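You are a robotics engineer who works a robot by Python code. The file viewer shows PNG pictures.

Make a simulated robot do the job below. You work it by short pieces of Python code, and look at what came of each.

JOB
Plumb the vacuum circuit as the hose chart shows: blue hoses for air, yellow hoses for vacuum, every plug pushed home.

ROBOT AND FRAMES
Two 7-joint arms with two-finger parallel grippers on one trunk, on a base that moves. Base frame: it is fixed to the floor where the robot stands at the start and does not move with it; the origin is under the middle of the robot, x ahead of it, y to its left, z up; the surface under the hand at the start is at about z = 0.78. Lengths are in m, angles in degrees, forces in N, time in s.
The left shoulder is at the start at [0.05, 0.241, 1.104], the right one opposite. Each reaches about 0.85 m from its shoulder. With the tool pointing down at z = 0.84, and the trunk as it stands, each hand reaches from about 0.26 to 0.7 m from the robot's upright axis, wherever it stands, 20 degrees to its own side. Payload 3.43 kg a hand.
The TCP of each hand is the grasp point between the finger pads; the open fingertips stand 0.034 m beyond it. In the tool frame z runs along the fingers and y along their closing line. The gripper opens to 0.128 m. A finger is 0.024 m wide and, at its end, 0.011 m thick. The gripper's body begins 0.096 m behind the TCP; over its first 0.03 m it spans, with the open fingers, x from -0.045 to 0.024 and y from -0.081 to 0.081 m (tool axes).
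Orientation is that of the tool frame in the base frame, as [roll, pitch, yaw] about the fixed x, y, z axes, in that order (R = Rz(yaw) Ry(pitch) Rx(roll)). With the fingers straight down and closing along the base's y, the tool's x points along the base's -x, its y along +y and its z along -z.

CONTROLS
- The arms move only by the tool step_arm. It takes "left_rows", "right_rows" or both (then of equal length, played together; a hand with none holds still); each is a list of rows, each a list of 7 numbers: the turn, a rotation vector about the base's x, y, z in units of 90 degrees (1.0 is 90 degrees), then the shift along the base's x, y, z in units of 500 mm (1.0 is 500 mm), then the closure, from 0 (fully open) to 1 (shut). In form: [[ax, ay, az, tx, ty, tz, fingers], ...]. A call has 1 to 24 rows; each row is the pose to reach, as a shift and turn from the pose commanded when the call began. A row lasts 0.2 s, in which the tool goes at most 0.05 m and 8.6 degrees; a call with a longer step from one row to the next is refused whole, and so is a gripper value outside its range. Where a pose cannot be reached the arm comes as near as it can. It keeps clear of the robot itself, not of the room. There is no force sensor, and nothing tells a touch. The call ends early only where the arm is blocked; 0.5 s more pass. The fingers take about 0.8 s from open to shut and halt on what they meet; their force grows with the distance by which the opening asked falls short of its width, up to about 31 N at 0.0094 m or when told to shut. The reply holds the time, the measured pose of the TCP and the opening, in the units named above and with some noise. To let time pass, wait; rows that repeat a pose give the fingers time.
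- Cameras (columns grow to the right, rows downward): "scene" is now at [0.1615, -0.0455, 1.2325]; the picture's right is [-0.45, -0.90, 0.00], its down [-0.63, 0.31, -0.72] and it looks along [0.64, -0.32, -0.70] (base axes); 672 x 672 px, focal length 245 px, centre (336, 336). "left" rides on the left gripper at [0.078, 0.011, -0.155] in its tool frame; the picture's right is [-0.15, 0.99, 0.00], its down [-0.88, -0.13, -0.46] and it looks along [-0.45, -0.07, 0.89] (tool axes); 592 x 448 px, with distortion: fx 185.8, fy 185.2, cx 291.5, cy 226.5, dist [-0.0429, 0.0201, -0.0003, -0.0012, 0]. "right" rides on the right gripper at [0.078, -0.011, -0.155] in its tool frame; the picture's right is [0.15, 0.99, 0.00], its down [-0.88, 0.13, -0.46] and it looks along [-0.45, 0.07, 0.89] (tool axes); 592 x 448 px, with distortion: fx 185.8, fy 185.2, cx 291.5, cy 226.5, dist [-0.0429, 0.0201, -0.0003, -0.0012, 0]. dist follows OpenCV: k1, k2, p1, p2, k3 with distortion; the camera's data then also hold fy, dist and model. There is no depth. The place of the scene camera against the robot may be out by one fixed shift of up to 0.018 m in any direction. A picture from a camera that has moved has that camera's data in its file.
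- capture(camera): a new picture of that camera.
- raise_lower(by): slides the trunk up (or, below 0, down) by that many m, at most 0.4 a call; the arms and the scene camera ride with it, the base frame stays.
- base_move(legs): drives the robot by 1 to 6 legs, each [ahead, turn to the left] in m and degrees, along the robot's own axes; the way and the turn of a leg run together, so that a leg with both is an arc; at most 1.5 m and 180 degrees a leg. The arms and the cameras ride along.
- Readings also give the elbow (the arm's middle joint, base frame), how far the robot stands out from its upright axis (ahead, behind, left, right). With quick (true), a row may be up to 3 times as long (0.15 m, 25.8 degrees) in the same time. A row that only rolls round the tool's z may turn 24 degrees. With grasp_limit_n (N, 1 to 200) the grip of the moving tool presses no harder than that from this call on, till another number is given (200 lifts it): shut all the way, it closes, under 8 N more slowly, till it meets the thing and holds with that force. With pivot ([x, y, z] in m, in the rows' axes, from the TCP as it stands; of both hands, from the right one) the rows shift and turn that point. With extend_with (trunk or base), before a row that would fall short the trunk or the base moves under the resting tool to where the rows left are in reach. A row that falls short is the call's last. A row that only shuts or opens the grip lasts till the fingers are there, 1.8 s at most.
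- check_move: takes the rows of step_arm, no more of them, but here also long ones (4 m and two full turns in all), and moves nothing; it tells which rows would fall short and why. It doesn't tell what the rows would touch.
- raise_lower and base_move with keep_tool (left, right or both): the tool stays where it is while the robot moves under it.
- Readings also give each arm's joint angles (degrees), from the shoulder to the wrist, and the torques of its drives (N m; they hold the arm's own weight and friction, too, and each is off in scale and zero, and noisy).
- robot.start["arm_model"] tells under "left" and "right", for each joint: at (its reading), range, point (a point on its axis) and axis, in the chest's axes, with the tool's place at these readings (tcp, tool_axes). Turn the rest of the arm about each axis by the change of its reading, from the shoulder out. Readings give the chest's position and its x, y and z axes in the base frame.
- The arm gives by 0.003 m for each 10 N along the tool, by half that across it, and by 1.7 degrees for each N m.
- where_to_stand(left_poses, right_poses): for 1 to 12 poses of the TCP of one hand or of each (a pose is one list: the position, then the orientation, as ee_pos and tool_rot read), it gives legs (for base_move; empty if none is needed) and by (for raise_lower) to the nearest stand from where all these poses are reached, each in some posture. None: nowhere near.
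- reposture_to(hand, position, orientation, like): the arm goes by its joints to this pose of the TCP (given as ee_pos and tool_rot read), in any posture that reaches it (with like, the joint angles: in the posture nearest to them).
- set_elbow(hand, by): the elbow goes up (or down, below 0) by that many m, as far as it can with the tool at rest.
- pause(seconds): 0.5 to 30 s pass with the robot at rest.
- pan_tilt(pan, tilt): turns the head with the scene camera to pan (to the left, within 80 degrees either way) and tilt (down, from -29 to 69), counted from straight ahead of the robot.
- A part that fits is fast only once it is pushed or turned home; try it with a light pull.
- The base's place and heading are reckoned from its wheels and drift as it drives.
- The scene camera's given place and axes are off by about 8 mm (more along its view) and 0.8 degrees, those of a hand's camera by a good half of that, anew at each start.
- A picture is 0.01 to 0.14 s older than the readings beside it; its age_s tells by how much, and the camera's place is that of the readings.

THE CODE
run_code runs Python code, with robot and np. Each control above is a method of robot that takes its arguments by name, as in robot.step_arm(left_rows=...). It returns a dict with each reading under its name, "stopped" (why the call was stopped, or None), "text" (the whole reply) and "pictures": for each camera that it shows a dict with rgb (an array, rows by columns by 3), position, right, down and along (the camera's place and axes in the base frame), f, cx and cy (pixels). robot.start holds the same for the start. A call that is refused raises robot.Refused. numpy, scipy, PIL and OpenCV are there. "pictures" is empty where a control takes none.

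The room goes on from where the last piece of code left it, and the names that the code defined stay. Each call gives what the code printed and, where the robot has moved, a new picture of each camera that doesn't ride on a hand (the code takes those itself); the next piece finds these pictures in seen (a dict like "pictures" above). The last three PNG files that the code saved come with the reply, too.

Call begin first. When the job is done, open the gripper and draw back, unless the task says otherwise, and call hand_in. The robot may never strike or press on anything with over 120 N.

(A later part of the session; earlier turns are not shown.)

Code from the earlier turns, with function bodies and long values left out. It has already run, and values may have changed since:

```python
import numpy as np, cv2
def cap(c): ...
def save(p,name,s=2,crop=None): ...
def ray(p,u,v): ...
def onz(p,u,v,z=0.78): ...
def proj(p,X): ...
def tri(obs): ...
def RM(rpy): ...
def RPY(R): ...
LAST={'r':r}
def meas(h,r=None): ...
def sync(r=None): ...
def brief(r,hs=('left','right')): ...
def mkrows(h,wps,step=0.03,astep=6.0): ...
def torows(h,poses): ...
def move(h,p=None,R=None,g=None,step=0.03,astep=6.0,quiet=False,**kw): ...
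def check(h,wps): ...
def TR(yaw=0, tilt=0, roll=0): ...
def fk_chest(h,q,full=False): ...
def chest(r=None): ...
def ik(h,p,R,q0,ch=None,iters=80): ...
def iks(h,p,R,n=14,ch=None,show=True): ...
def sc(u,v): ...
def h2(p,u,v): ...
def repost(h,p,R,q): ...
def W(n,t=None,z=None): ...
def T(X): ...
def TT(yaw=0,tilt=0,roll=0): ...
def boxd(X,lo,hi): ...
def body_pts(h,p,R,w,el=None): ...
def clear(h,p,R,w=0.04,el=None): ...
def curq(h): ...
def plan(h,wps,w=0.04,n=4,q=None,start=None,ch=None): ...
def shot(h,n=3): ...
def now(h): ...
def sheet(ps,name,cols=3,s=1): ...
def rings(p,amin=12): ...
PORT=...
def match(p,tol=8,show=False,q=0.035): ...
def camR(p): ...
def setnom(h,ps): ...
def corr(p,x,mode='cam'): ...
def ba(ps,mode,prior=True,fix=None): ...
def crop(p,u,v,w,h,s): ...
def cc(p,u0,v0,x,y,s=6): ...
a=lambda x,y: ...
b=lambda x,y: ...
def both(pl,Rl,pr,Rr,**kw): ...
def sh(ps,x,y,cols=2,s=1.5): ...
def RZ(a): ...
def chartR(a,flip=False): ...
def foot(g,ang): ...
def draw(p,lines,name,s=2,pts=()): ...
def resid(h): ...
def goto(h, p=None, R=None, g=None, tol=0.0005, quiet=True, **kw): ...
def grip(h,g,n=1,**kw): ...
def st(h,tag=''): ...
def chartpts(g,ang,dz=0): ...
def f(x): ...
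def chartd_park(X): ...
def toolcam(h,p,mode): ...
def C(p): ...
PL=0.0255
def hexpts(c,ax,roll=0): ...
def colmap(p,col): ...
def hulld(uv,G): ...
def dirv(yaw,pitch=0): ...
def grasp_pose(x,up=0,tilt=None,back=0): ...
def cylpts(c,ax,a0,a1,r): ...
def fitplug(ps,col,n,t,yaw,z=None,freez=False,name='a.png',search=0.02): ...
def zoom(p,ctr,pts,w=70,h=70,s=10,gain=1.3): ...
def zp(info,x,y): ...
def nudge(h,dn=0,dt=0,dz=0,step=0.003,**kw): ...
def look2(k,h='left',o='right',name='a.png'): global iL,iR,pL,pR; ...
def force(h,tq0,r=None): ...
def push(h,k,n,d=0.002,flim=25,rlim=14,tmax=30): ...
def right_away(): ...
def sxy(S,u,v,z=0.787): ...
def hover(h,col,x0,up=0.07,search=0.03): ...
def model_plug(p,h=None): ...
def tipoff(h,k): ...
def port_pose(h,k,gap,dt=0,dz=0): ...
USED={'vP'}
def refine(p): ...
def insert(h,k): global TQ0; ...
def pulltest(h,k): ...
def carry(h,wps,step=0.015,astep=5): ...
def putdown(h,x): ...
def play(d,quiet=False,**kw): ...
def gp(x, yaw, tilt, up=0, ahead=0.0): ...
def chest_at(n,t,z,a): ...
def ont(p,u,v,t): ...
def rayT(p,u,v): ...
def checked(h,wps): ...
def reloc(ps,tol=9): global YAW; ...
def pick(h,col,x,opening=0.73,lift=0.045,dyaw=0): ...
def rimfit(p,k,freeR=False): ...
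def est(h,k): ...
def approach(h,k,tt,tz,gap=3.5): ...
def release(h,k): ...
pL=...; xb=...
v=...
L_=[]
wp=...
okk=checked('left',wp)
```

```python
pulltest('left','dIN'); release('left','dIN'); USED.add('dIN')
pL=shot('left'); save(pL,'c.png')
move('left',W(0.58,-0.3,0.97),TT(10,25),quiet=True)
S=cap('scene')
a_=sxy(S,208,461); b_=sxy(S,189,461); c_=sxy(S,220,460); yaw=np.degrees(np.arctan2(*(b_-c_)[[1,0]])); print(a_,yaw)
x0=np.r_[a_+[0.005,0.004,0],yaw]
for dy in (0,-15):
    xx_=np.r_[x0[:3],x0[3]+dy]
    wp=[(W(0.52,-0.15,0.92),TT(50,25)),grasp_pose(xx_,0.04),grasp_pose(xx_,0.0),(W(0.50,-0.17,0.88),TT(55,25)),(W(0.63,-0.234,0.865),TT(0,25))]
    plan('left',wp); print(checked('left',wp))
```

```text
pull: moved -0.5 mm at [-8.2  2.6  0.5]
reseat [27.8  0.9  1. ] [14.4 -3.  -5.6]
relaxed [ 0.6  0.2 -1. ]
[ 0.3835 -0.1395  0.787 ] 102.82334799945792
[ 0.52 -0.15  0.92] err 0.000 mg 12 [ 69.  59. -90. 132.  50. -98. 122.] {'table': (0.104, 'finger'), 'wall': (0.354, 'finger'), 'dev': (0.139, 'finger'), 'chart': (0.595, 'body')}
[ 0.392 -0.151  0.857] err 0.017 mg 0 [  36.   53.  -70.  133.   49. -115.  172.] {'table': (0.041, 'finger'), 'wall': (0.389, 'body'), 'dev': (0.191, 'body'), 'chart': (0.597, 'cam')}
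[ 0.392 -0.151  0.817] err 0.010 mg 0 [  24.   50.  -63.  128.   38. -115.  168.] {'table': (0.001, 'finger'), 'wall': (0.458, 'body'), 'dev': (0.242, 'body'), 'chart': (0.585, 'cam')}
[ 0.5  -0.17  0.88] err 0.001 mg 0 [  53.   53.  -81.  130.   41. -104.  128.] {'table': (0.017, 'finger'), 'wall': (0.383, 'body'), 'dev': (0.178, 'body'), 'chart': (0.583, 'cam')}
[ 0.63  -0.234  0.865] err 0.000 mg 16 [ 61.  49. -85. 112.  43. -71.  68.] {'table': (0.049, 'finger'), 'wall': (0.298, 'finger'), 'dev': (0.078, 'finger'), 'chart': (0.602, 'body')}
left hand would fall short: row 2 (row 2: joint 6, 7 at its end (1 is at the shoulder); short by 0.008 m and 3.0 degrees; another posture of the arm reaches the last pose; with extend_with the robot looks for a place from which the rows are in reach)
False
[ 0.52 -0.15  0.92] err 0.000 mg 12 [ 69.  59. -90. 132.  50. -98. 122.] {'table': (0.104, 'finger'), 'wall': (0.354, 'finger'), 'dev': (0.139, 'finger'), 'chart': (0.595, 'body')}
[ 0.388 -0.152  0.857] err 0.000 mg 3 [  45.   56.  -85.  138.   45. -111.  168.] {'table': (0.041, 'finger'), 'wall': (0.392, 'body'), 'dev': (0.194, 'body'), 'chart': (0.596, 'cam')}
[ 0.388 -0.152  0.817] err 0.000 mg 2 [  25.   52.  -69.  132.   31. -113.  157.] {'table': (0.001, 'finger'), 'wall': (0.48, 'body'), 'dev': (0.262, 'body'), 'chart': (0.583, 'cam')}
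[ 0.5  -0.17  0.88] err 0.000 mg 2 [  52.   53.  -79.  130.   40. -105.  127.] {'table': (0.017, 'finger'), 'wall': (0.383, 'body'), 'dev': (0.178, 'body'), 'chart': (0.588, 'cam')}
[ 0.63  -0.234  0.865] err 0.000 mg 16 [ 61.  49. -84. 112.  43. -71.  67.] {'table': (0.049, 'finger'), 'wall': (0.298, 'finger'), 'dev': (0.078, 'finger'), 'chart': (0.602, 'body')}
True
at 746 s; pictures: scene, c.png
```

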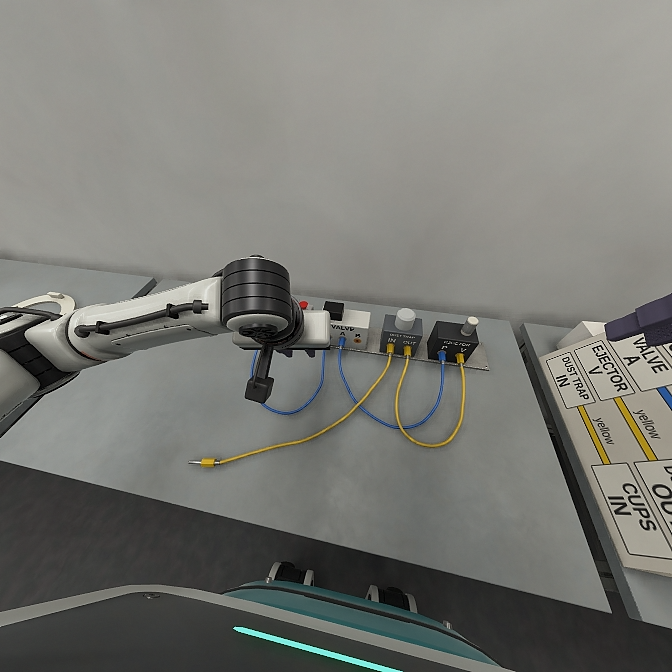

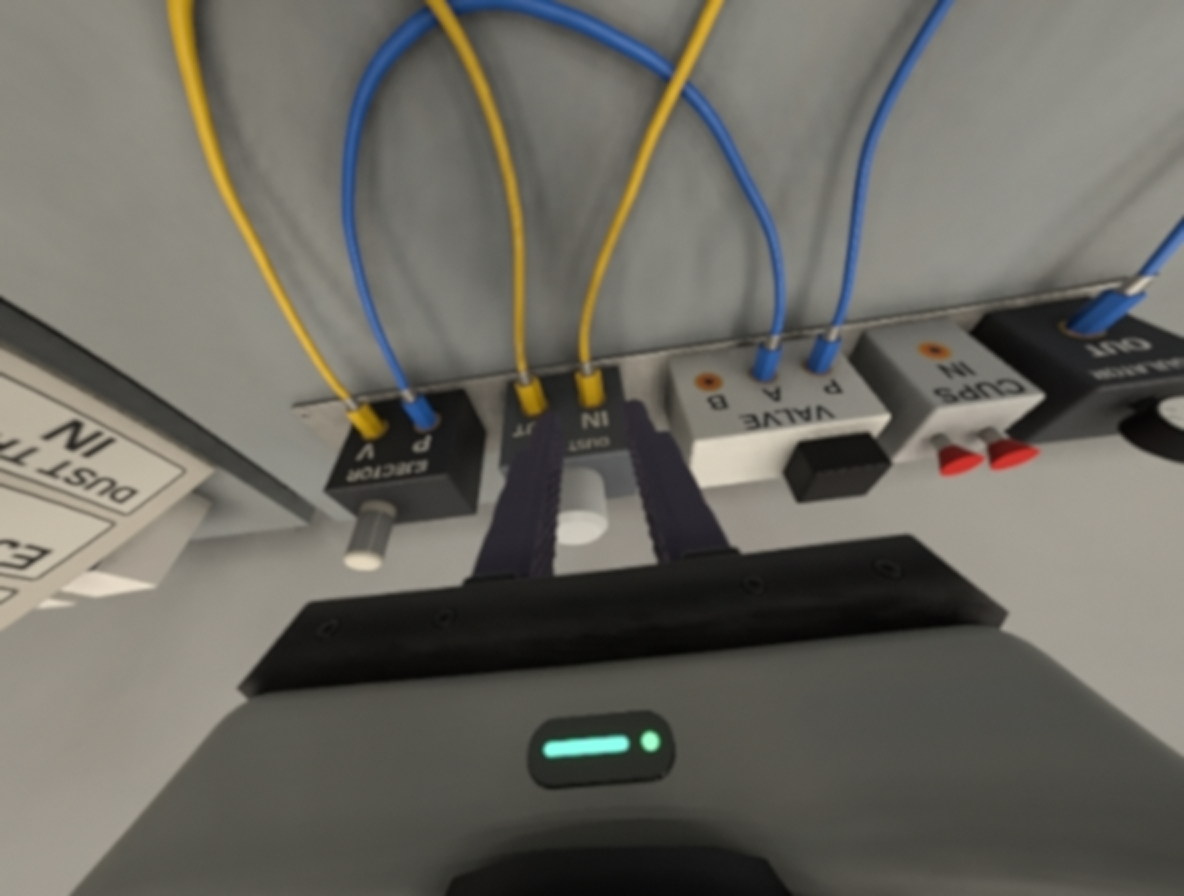

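```python
move('left',*wp[0],g=0.65,quiet=True)
goto('left',*grasp_pose(np.r_[x0[:3],78],0.04),tol=0.002); p=shot('left'); x=fitplug([p],'y',x0[0],x0[1],x0[3],search=0.02); brief(LAST['r'],['left'])
ok=pick('left','y',x,opening=0.69,dyaw=80-x[3],lift=0.015)
if ok:
    xd=[0.415,-0.135,0.787,60]
    carry('left',[grasp_pose(xd,0.015)]); putdown('left',xd)
    p=shot('left'); x=fitplug([p],'y',xd[0],xd[1],65,search=0.015); save(p,'b.png')
```

```text
plug n,t,z,yaw,pad [ 0.3896 -0.1405  0.787  99.7058 -0.0208] rms 0.098
left [0.3497, -0.2244, 0.8567] [179.8, 25.4, -113.4] w 0.0447 q [30.4, 55.2, -72.0, 140.7, 33.1, -115.9, 152.5] elb [0.2872, -0.0177, 1.0662]
plug n,t,z,yaw,pad [ 0.3894 -0.1411  0.787  99.2505 -0.3738] rms 0.129
plug n,t,z,yaw,pad [ 0.3889 -0.1396  0.787  98.4783 -0.2693] rms 0.113
in hand: ahead 0.0174 below 0.0298 lateral 0.0008
closed tcp [ 0.3864 -0.1564  0.8157] res [-0.1  0.4 -1.3] [ 0.18 -0.12  0.09] w 0.0157 tq [6.88, 3.07, 3.26, 3.5, -0.32, -0.52, -0.03] cz 1.2327
w 0.0157
STOPPED/SHORT None ['left hand out of reach, approached as far as the arm can: row 4 (row 4: joint 4 at its end (1 is at the shoulder); short by 0.007 m and 0.0 degrees)']
plug n,t,z,yaw,pad [ 0.414  -0.1398  0.787  60.694  -0.138 ] rms 0.1
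at 766 s; pictures: scene, c.png, a.png, b.png
```

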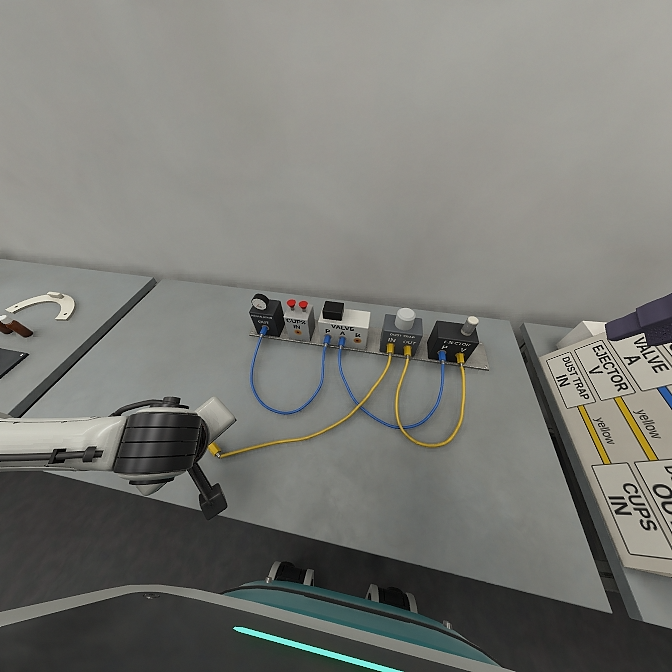

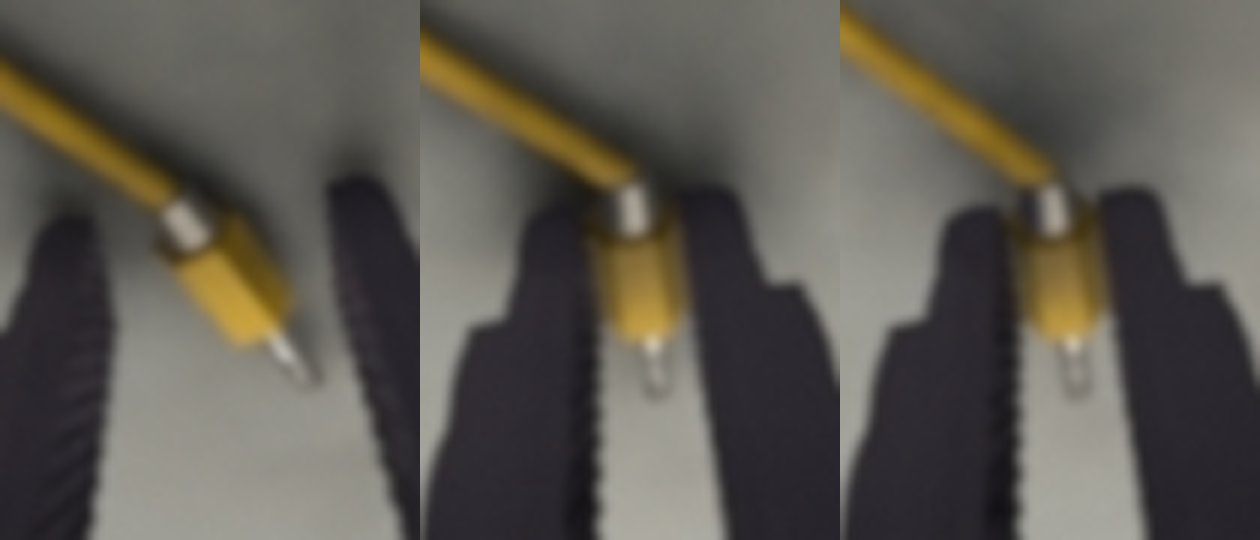

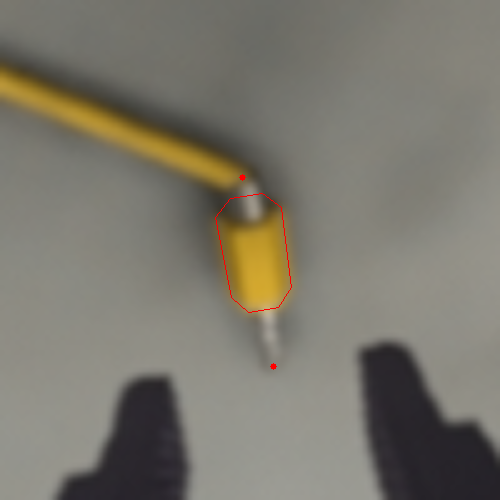

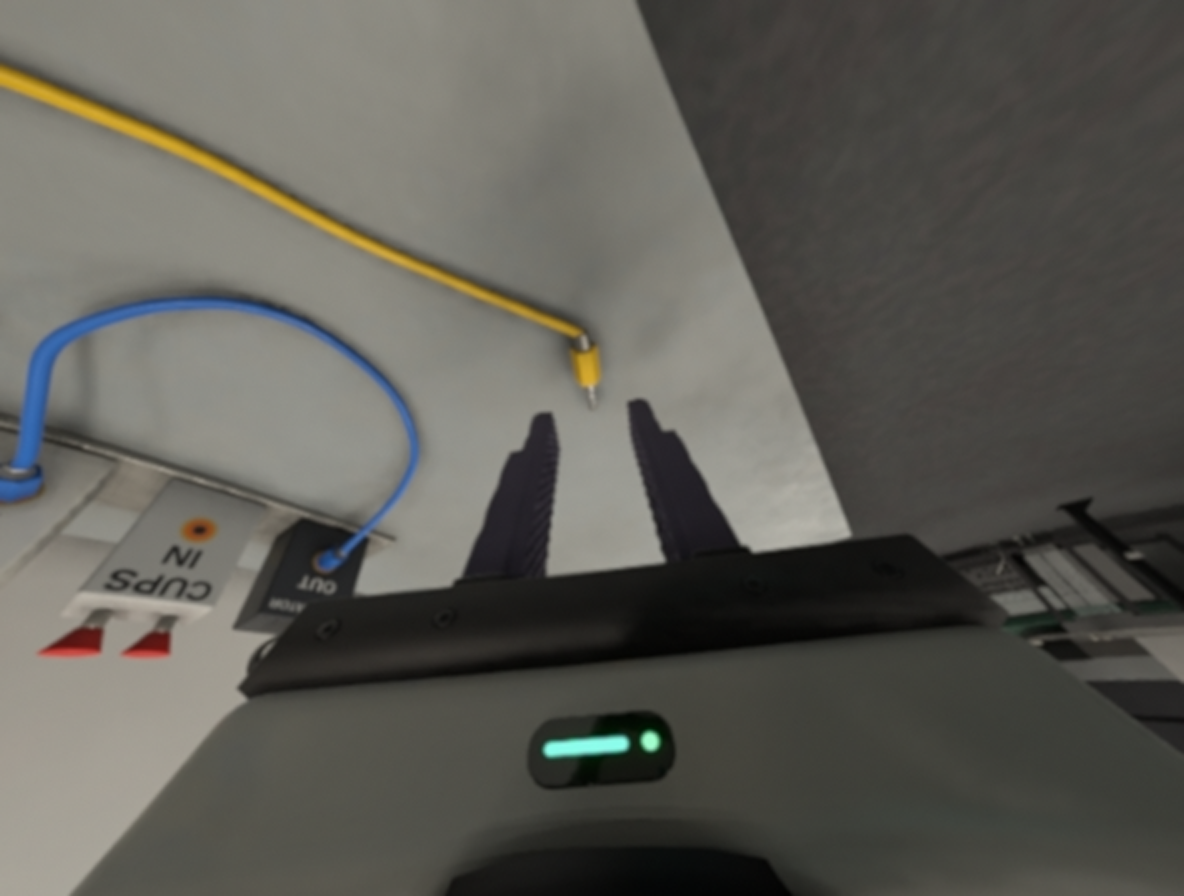

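```python
ok=pick('left','y',x,lift=0.03)
if ok:
    carry('left',[(W(0.47,-0.19,0.875),TT(45,25)),(W(0.55,-0.225,0.88),TT(15,25)),port_pose('left','cups',0.04,0,0.008)])
    goto('left',*port_pose('left','cups',0.012),step=0.01); brief(LAST['r'],['left'])
    look2('cups',h='left',o=None); save(pL,'b.png'); est('left','cups')
```

```text
plug n,t,z,yaw,pad [ 0.4154 -0.1374  0.787  60.5618 -0.3449] rms 0.106
plug n,t,z,yaw,pad [ 0.4162 -0.1389  0.787  60.1178 -0.4769] rms 0.116
in hand: ahead 0.0154 below 0.0298 lateral -0.0004
closed tcp [ 0.4083 -0.152   0.8167] res [ 0.8 -0.7 -0.3] [-0.22 -0.19  0.15] w 0.0156 tq [6.23, 3.66, 3.73, 3.37, -0.5, -0.35, 0.0] cz 1.2319
w 0.0156
left [0.6059, -0.3571, 0.8532] [-180.0, 24.8, 168.4] w 0.0156 q [57.0, 45.2, -78.1, 103.3, 43.3, -70.3, 60.5] elb [0.374, -0.0707, 1.1076]
tip off mm [-11.    1.2  -0.3]
reading [-11.    1.   -0.3] vision [-11.3   0.9  -0. ] ['vB', 'cups']
at 782 s; pictures: scene, c.png, a.png, b.png
```

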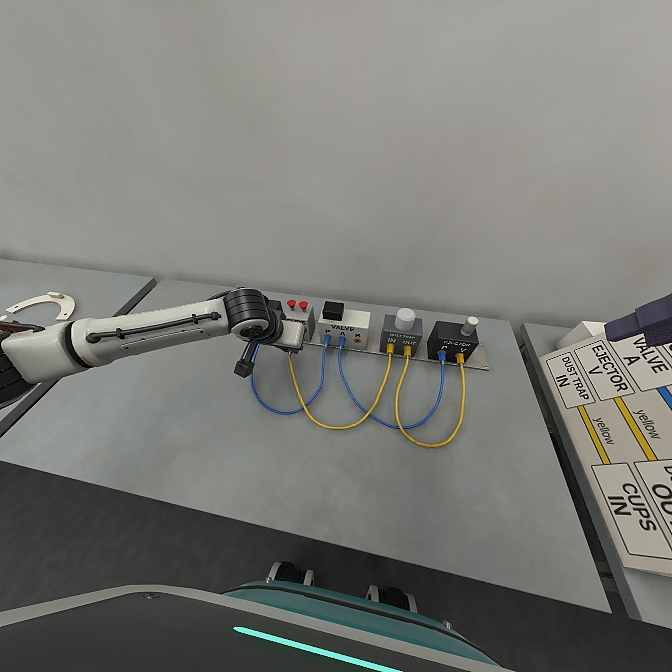

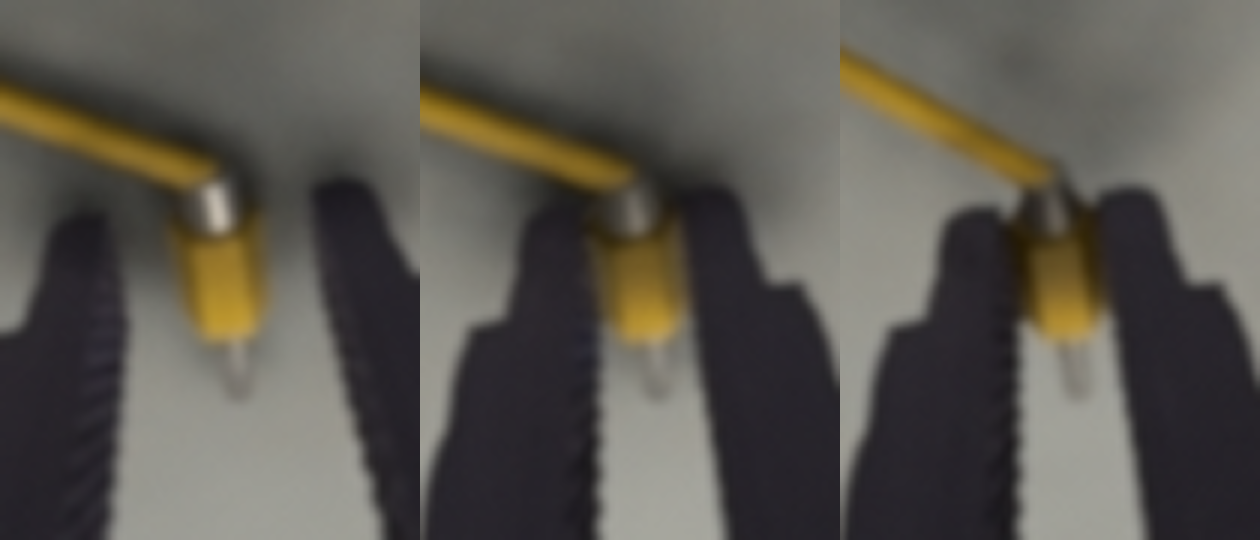

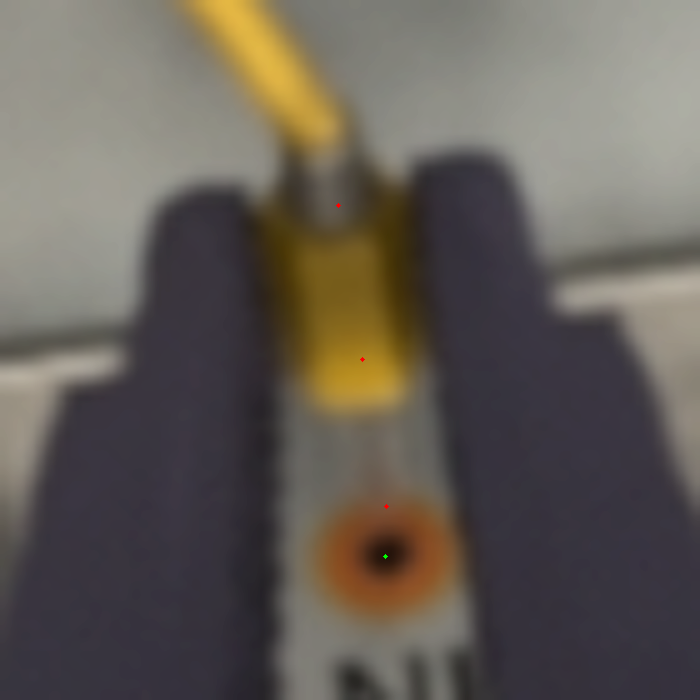

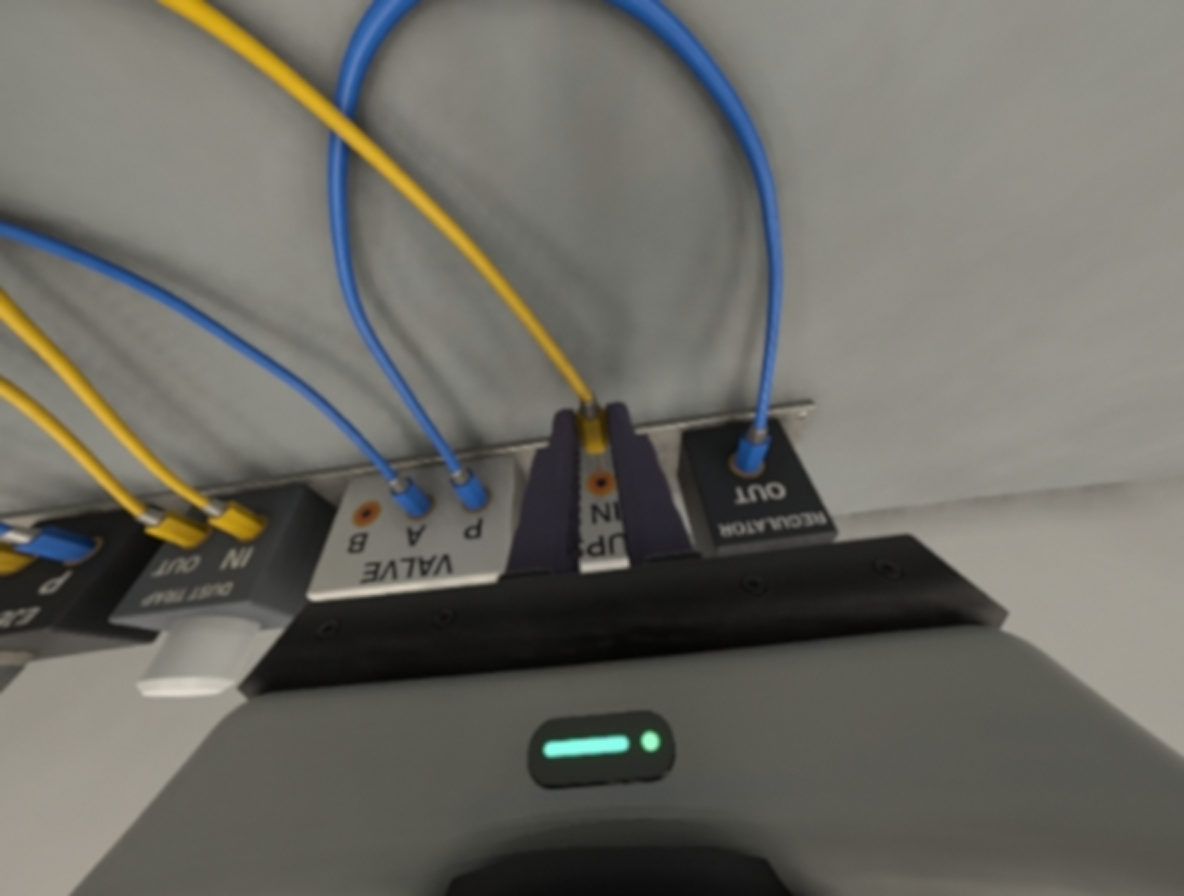

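```python
approach('left','cups',0.6,0.7); look2('cups',h='left',o=None,name='b.png')
ok=insert('left','cups'); look2('cups',h='left',o=None)
```

```text
reading [-11.    1.   -0.3] vision [-11.3   0.8   0. ] ['vB', 'cups']
reading [-6.2 -0.   1.6] vision [-6.7  0.1  0.9] ['vB', 'cups']
reading [-3.8 -0.4  0.6] vision [-3.8  0.3  0.4] ['vB', 'cups']
tip off mm [-3.8 -0.3  0.5]
-1.4/-0N 1.5/0N 5.0/-0N 8.4/0N 10.9/1N 11.7/4N 16.0/3N 18.1/5N 19.3/6N 19.5/11N 22.4/9N 26.3/9N 29.6/9N 30.3/11N 30.3/14N 30.3/18N 30.5/21N
end [30.5 -1.6  0.2] F [20.7 -1.3 -5. ] res [-10.1  -1.6   1.2] [ 0.2  1.5 -0.2]
tip off mm [30.6 -1.1 -1.1]
at 796 s; pictures: scene, b.png, a.png
```

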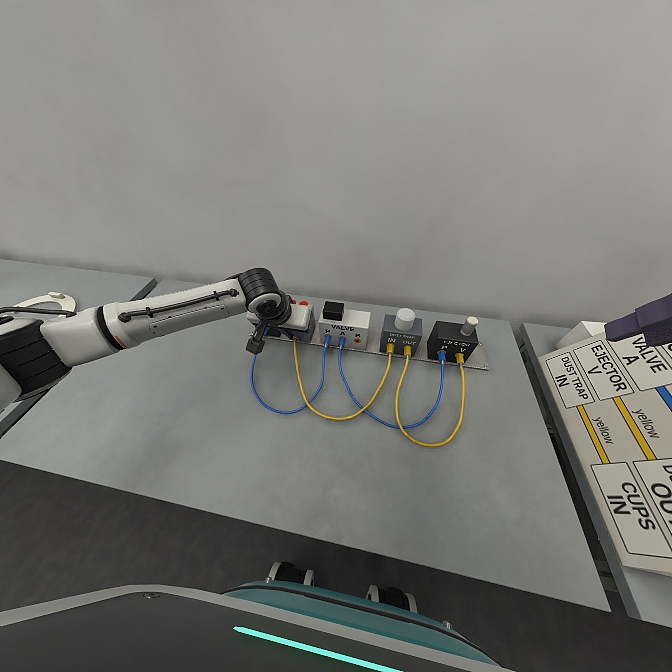

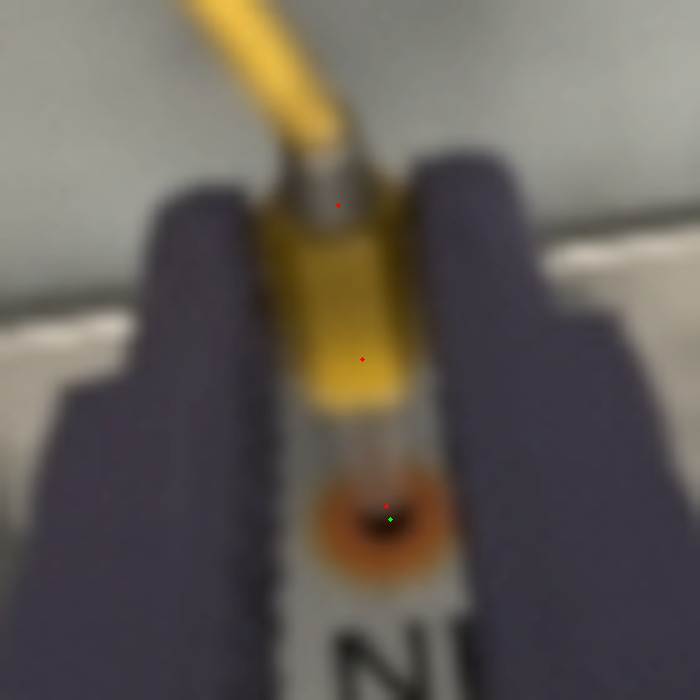

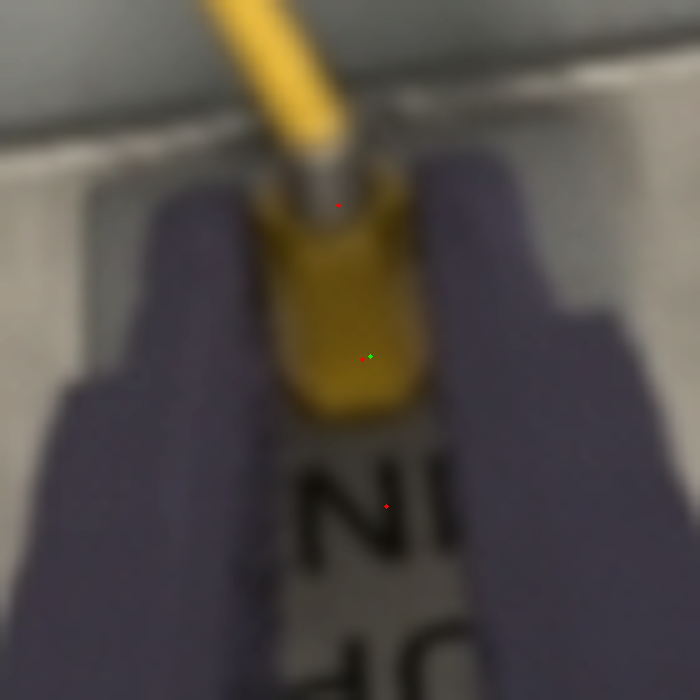

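```python
pulltest('left','cups'); release('left','cups'); USED.add('cups')
move('left',W(0.62,-0.2,0.98),TT(-40,20),g=0.9,quiet=True)
iv=[(W(0.695,-0.27,0.935),TT(-90,20)),(W(0.695,-0.43,0.935),TT(-90,20))]
plan('left',iv,w=0.013); okk=checked('left',iv)
ivr=[(W(0.62,-0.62,1.0),TT(40,20)),(W(0.695,-0.52,0.935),TT(90,20)),(W(0.695,-0.40,0.935),TT(90,20))]
plan('right',ivr,w=0.013); print(okk,checked('right',ivr))
```

```text
pull: moved -0.9 mm at [-3.4  0.4  4. ]
reseat [29.8 -0.6 -0.6] [17.5 -1.3 -3.6]
relaxed [4.2 0.7 1.4]
[ 0.695 -0.27   0.935] err 0.000 mg 35 [ 73.  36. -75.  74.  92. -79. -57.] {'table': (0.119, 'finger'), 'wall': (0.173, 'body'), 'dev': (0.021, 'finger'), 'chart': (0.618, 'finger')}
[ 0.695 -0.43   0.935] err 0.000 mg 36 [ 75.  15. -78.  67.  87. -76. -43.] {'table': (0.119, 'finger'), 'wall': (0.173, 'body'), 'dev': (0.021, 'finger'), 'chart': (0.465, 'finger')}
[ 0.62 -0.62  1.  ] err 0.000 mg 20 [ 84.  55. -84. 115.  79. -73.  23.] {'table': (0.184, 'finger'), 'wall': (0.268, 'body'), 'dev': (0.098, 'finger'), 'chart': (0.13, 'arm')}
[ 0.695 -0.52   0.935] err 0.000 mg 36 [ 76.  27. -81.  74.  91. -75. -45.] {'table': (0.119, 'finger'), 'wall': (0.173, 'body'), 'dev': (0.021, 'finger'), 'chart': (0.133, 'arm')}
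[ 0.695 -0.4    0.935] err 0.000 mg 31 [ 76.   8. -80.  62.  86. -74. -39.] {'table': (0.119, 'finger'), 'wall': (0.173, 'body'), 'dev': (0.021, 'finger'), 'chart': (0.207, 'arm')}
True True
at 806 s; pictures: scene
```

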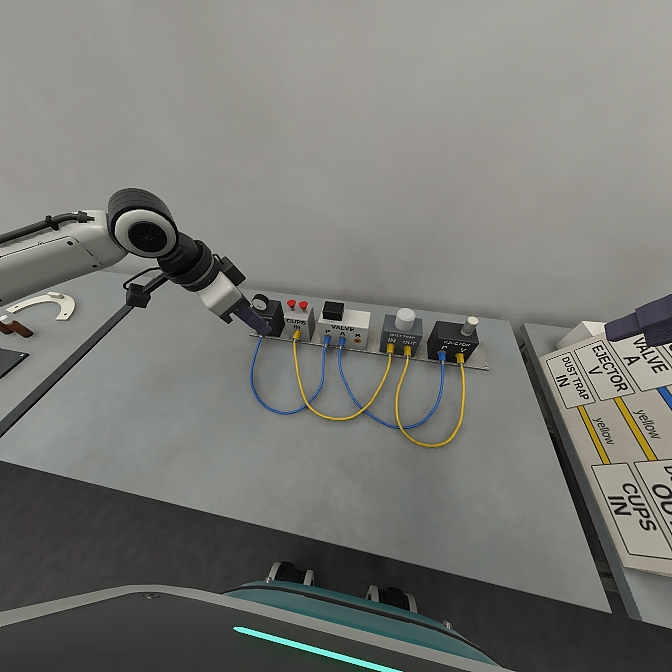

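```python
IV=[]
for v in iv:
    move('left',*v,step=0.02,quiet=True); IV.append(shot('left',4))
move('left',W(0.60,-0.25,1.0),TT(-40,20),quiet=True); move('left',W(0.55,0.0,1.05),TT(0,20),quiet=True)
move('right',*ivr[0],g=0.9,quiet=True)
for v in ivr[1:]:
    move('right',*v,step=0.02,quiet=True); IV.append(shot('right',4))
move('right',W(0.60,-0.62,1.08),TT(30,20),quiet=True)
def ortho(p,k,half=0.035,res=0.0002,z=None):
    q=C(p); c=T(PORT[k]); nn=np.arange(c[0]+0.015,c[0]-0.055,-res); tt=np.arange(c[1]+half/1.6,c[1]-half/1.6,-res)
    G=np.stack(np.meshgrid(nn,tt,indexing='ij'),-1); X=W(np.c_[G.reshape(-1,2),np.full(G.size//2,c[2])])
    uv=proj(q,X).reshape(G.shape).astype(np.float32)
    im=cv2.remap(p['rgb'],uv[...,0],uv[...,1],cv2.INTER_CUBIC); im=np.clip(im*1.3,0,255).astype(np.uint8)
    cv2.putText(im,k,(3,345),0,0.7,(255,0,0),2); im[75,::8]=(255,0,0); im[75+int(PL/res),::8]=(255,0,0); return im
rows=[ortho(IV[0],'reg'),ortho(IV[0],'cups'),ortho(IV[1],'vP'),ortho(IV[1],'vA'),ortho(IV[3],'dIN'),ortho(IV[3],'dOUT'),ortho(IV[2],'eP'),ortho(IV[2],'eV')]
sheet([r_[:350,:218] for r_ in rows],'a.png',4,1.6); sheet(IV,'b.png',2,1.5)
```

```text
at 826 s; pictures: scene, a.png, b.png
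```

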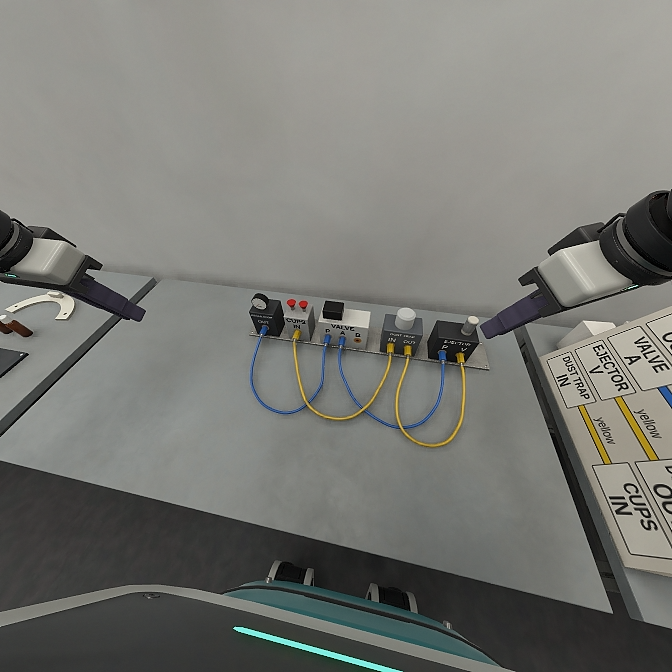

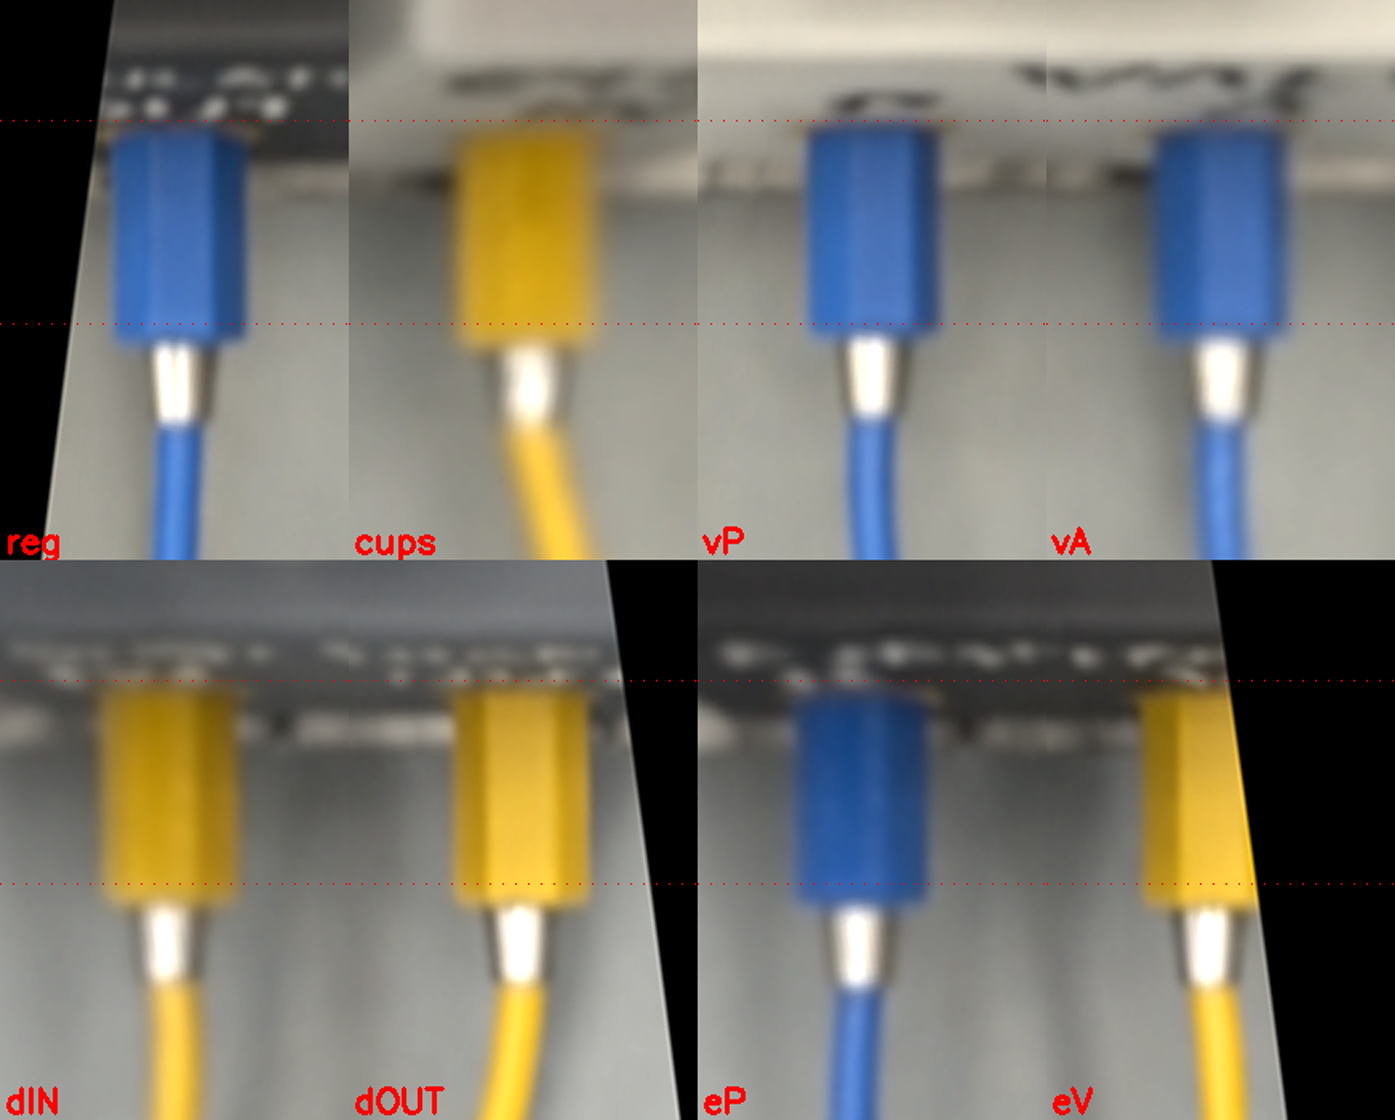

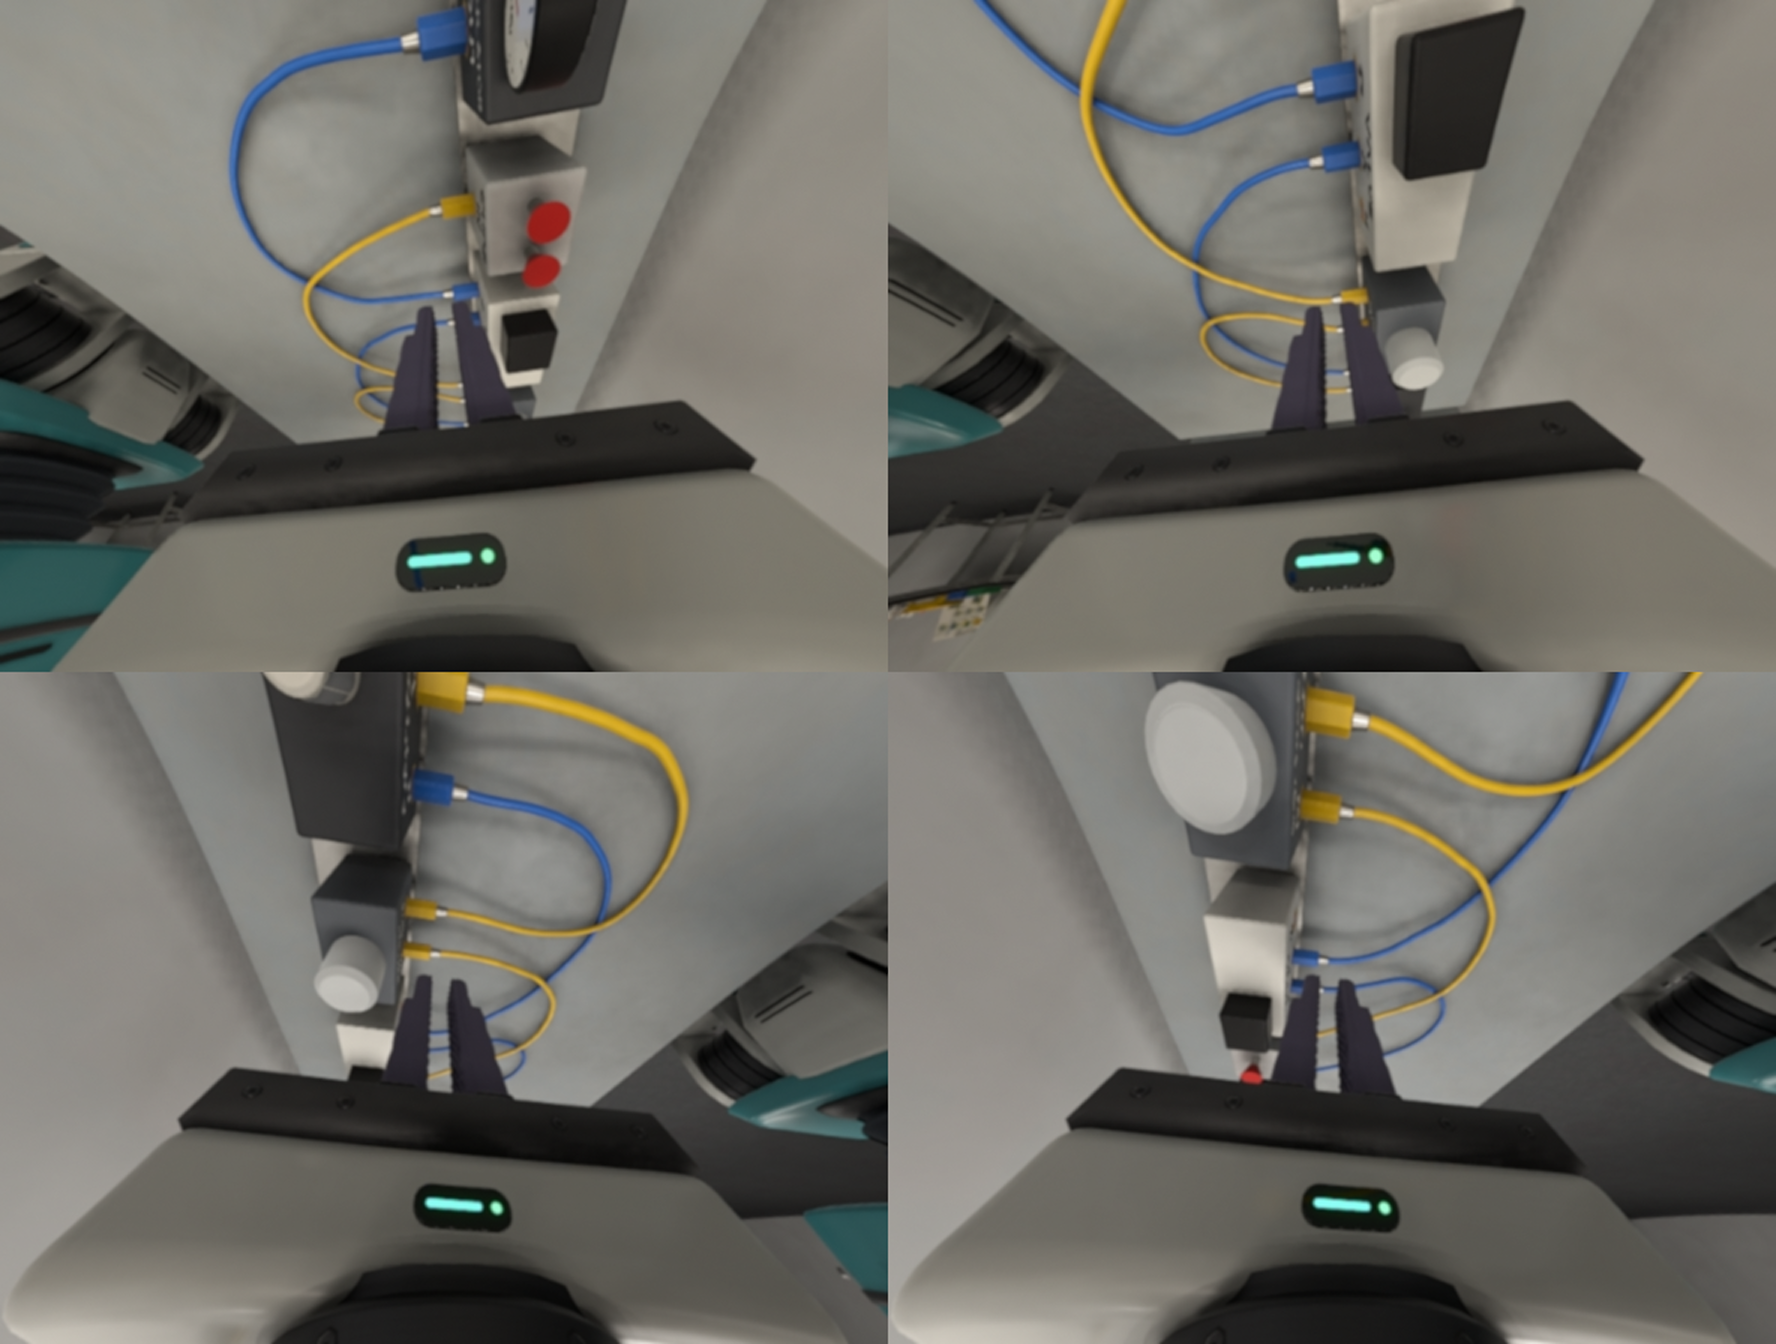

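```python
cv=[(W(0.55,-0.85,1.2),TT(-20,20)),(W(0.52,-1.0,1.2),TT(0,15)),(W(0.50,-1.02,1.17),TT(15,30))]
plan('right',cv,w=0.06); okk=checked('right',cv)
CW=[]
if okk:
    move('right',W(0.58,-0.7,1.17),TT(10,20),g=0.0,quiet=True)
    for v in cv:
        move('right',*v,quiet=True); CW.append(shot('right'))
    sheet(CW,'a.png',2,1.5); brief(LAST['r'],['right'])
for p_,col in [(IV[2],'y'),(IV[2],'b'),(IV[1],'y')]:
    m=colmap(p_,col)>0.25; vv,uu=np.nonzero(m); q=C(p_); X=np.array([T(onz(q,u,v,0.784)) for u,v in zip(uu[::3],vv[::3])]); X=X[(X[:,0]>0.35)&(X[:,1]<-0.3)&(X[:,1]>-0.75)]
    print(col,X[X[:,0].argmin()])
```

```text
[ 0.55 -0.85  1.2 ] err 0.000 mg 6 [ 118.   79.  -83.  115.   93. -109.   56.] {'table': (0.294, 'finger'), 'wall': (0.327, 'body'), 'dev': (0.184, 'finger'), 'chart': (0.162, 'arm')}
[ 0.52 -1.    1.2 ] err 0.000 mg 1 [ 110.   90.  -72.   92.   91. -113.    4.] {'table': (0.384, 'finger'), 'wall': (0.373, 'body'), 'dev': (0.324, 'finger'), 'chart': (0.116, 'finger')}
[ 0.5  -1.02  1.17] err 0.000 mg 7 [ 88. 109. -62.  98. 106. -88. -21.] {'table': (0.355, 'finger'), 'wall': (0.413, 'finger'), 'dev': (0.405, 'finger'), 'chart': (0.087, 'finger')}
right [0.2935, -1.097, 1.1663] [-179.9, 30.0, -176.1] w 0.128 q [106.0, 106.2, -74.1, 97.6, 100.8, -93.7, -19.7] elb [-0.0593, -1.0017, 1.2144]
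y [ 0.507  -0.5806  0.784 ]
b [ 0.5367 -0.509   0.784 ]
y [ 0.508  -0.5854  0.784 ]
at 834 s; pictures: scene, a.png
```

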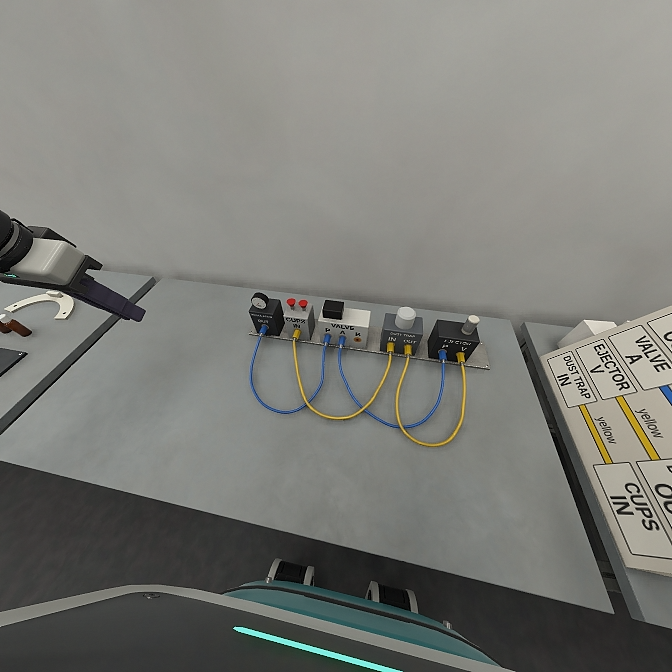

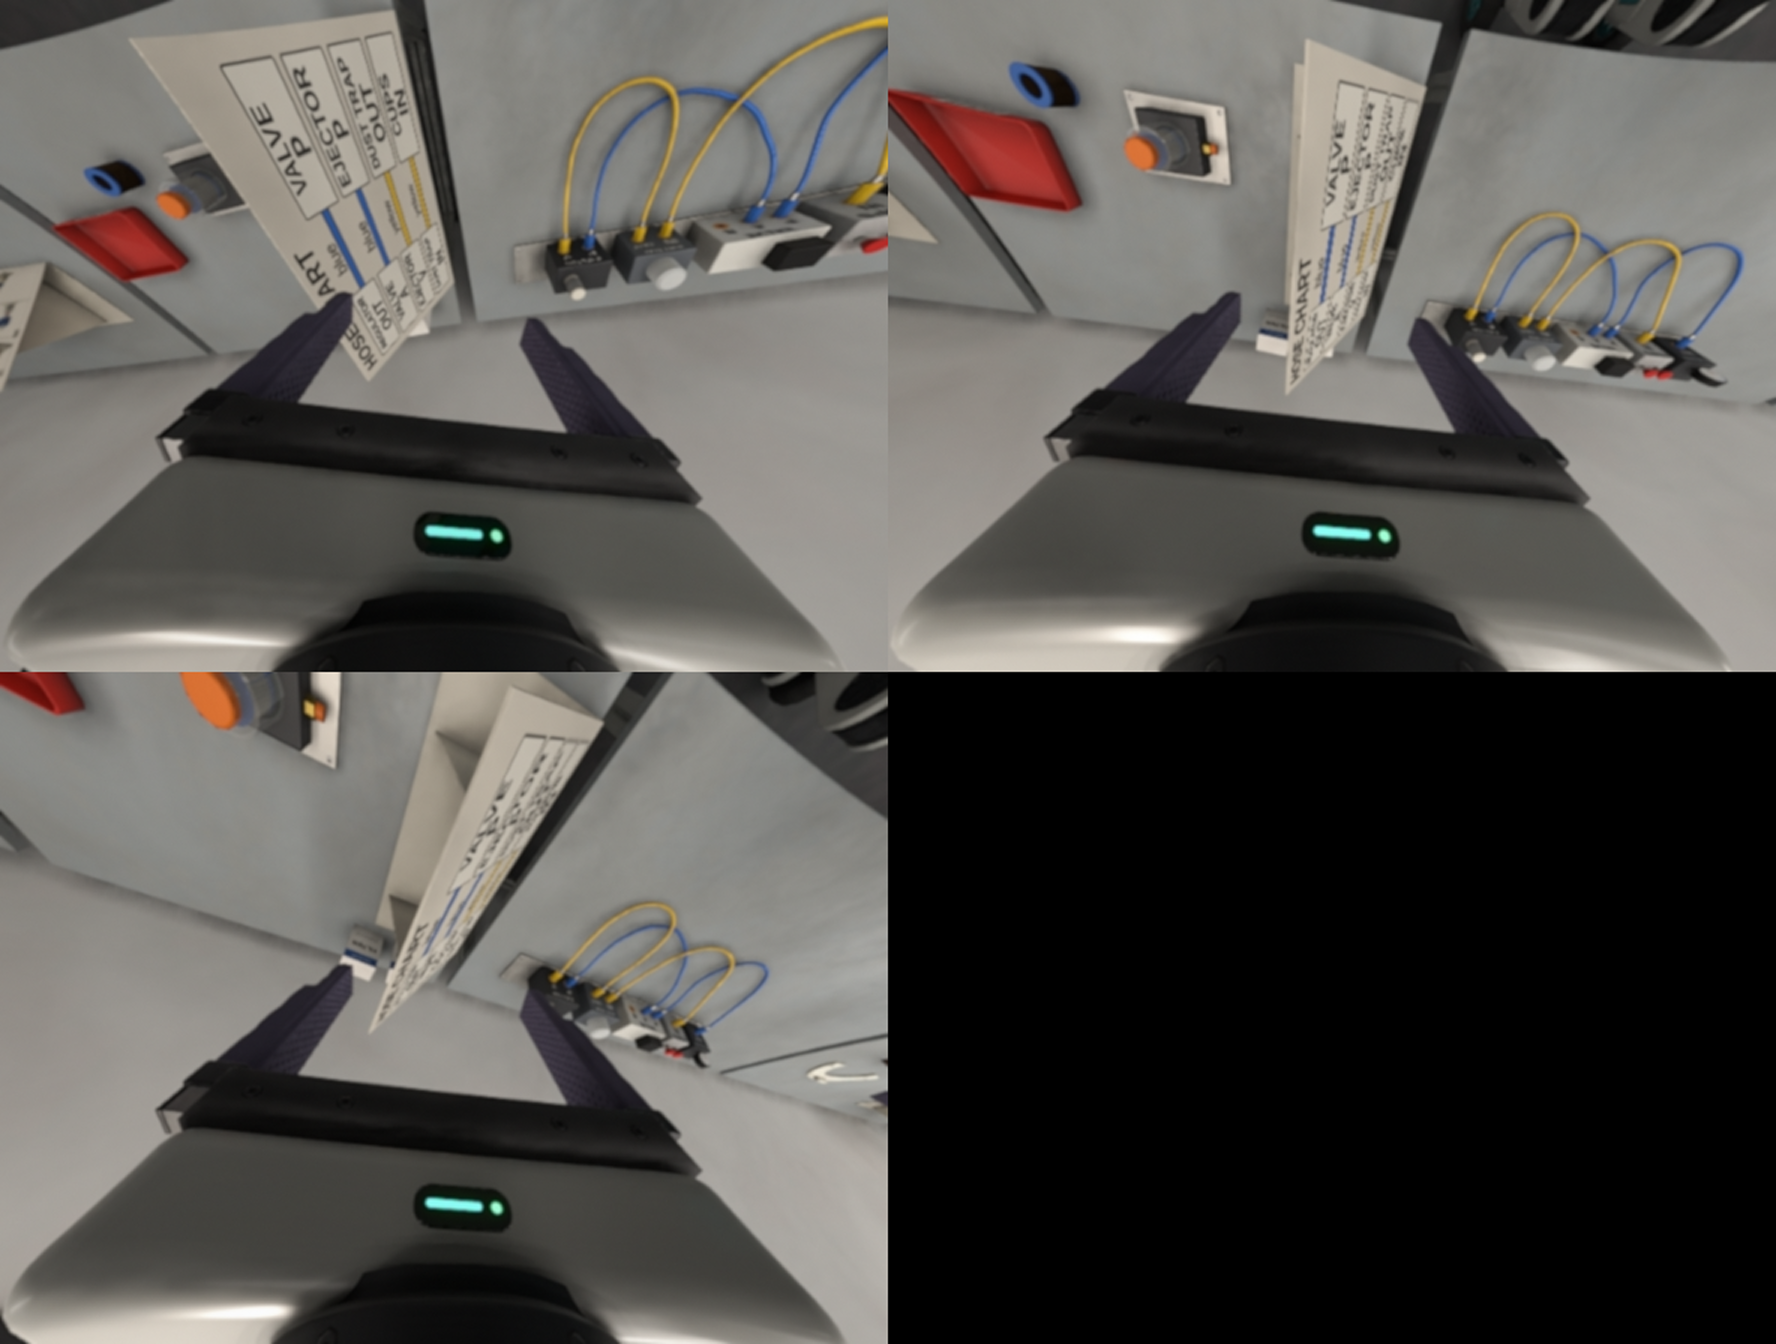

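```python
A=tri([sh(CW,131,39),sh(CW,1308,40),sh(CW,514,687)])
B=tri([sh(CW,369,380),sh(CW,1287,394),sh(CW,371,1033)])
D=tri([sh(CW,393,12),sh(CW,1426,86),sh(CW,604,720)])
print(A,B,D)
```

```text
(array([ 0.1677, -1.0937,  1.0443]), [0.0002, 0.0008, 0.0007]) (array([ 0.5754, -1.1688,  1.045 ]), [0.0005, 0.0019, 0.0014]) (array([ 0.1946, -0.9482,  0.7861]), [0.0012, 0.0006, 0.0008])
at 834 s; pictures: none, as the robot has not moved
```

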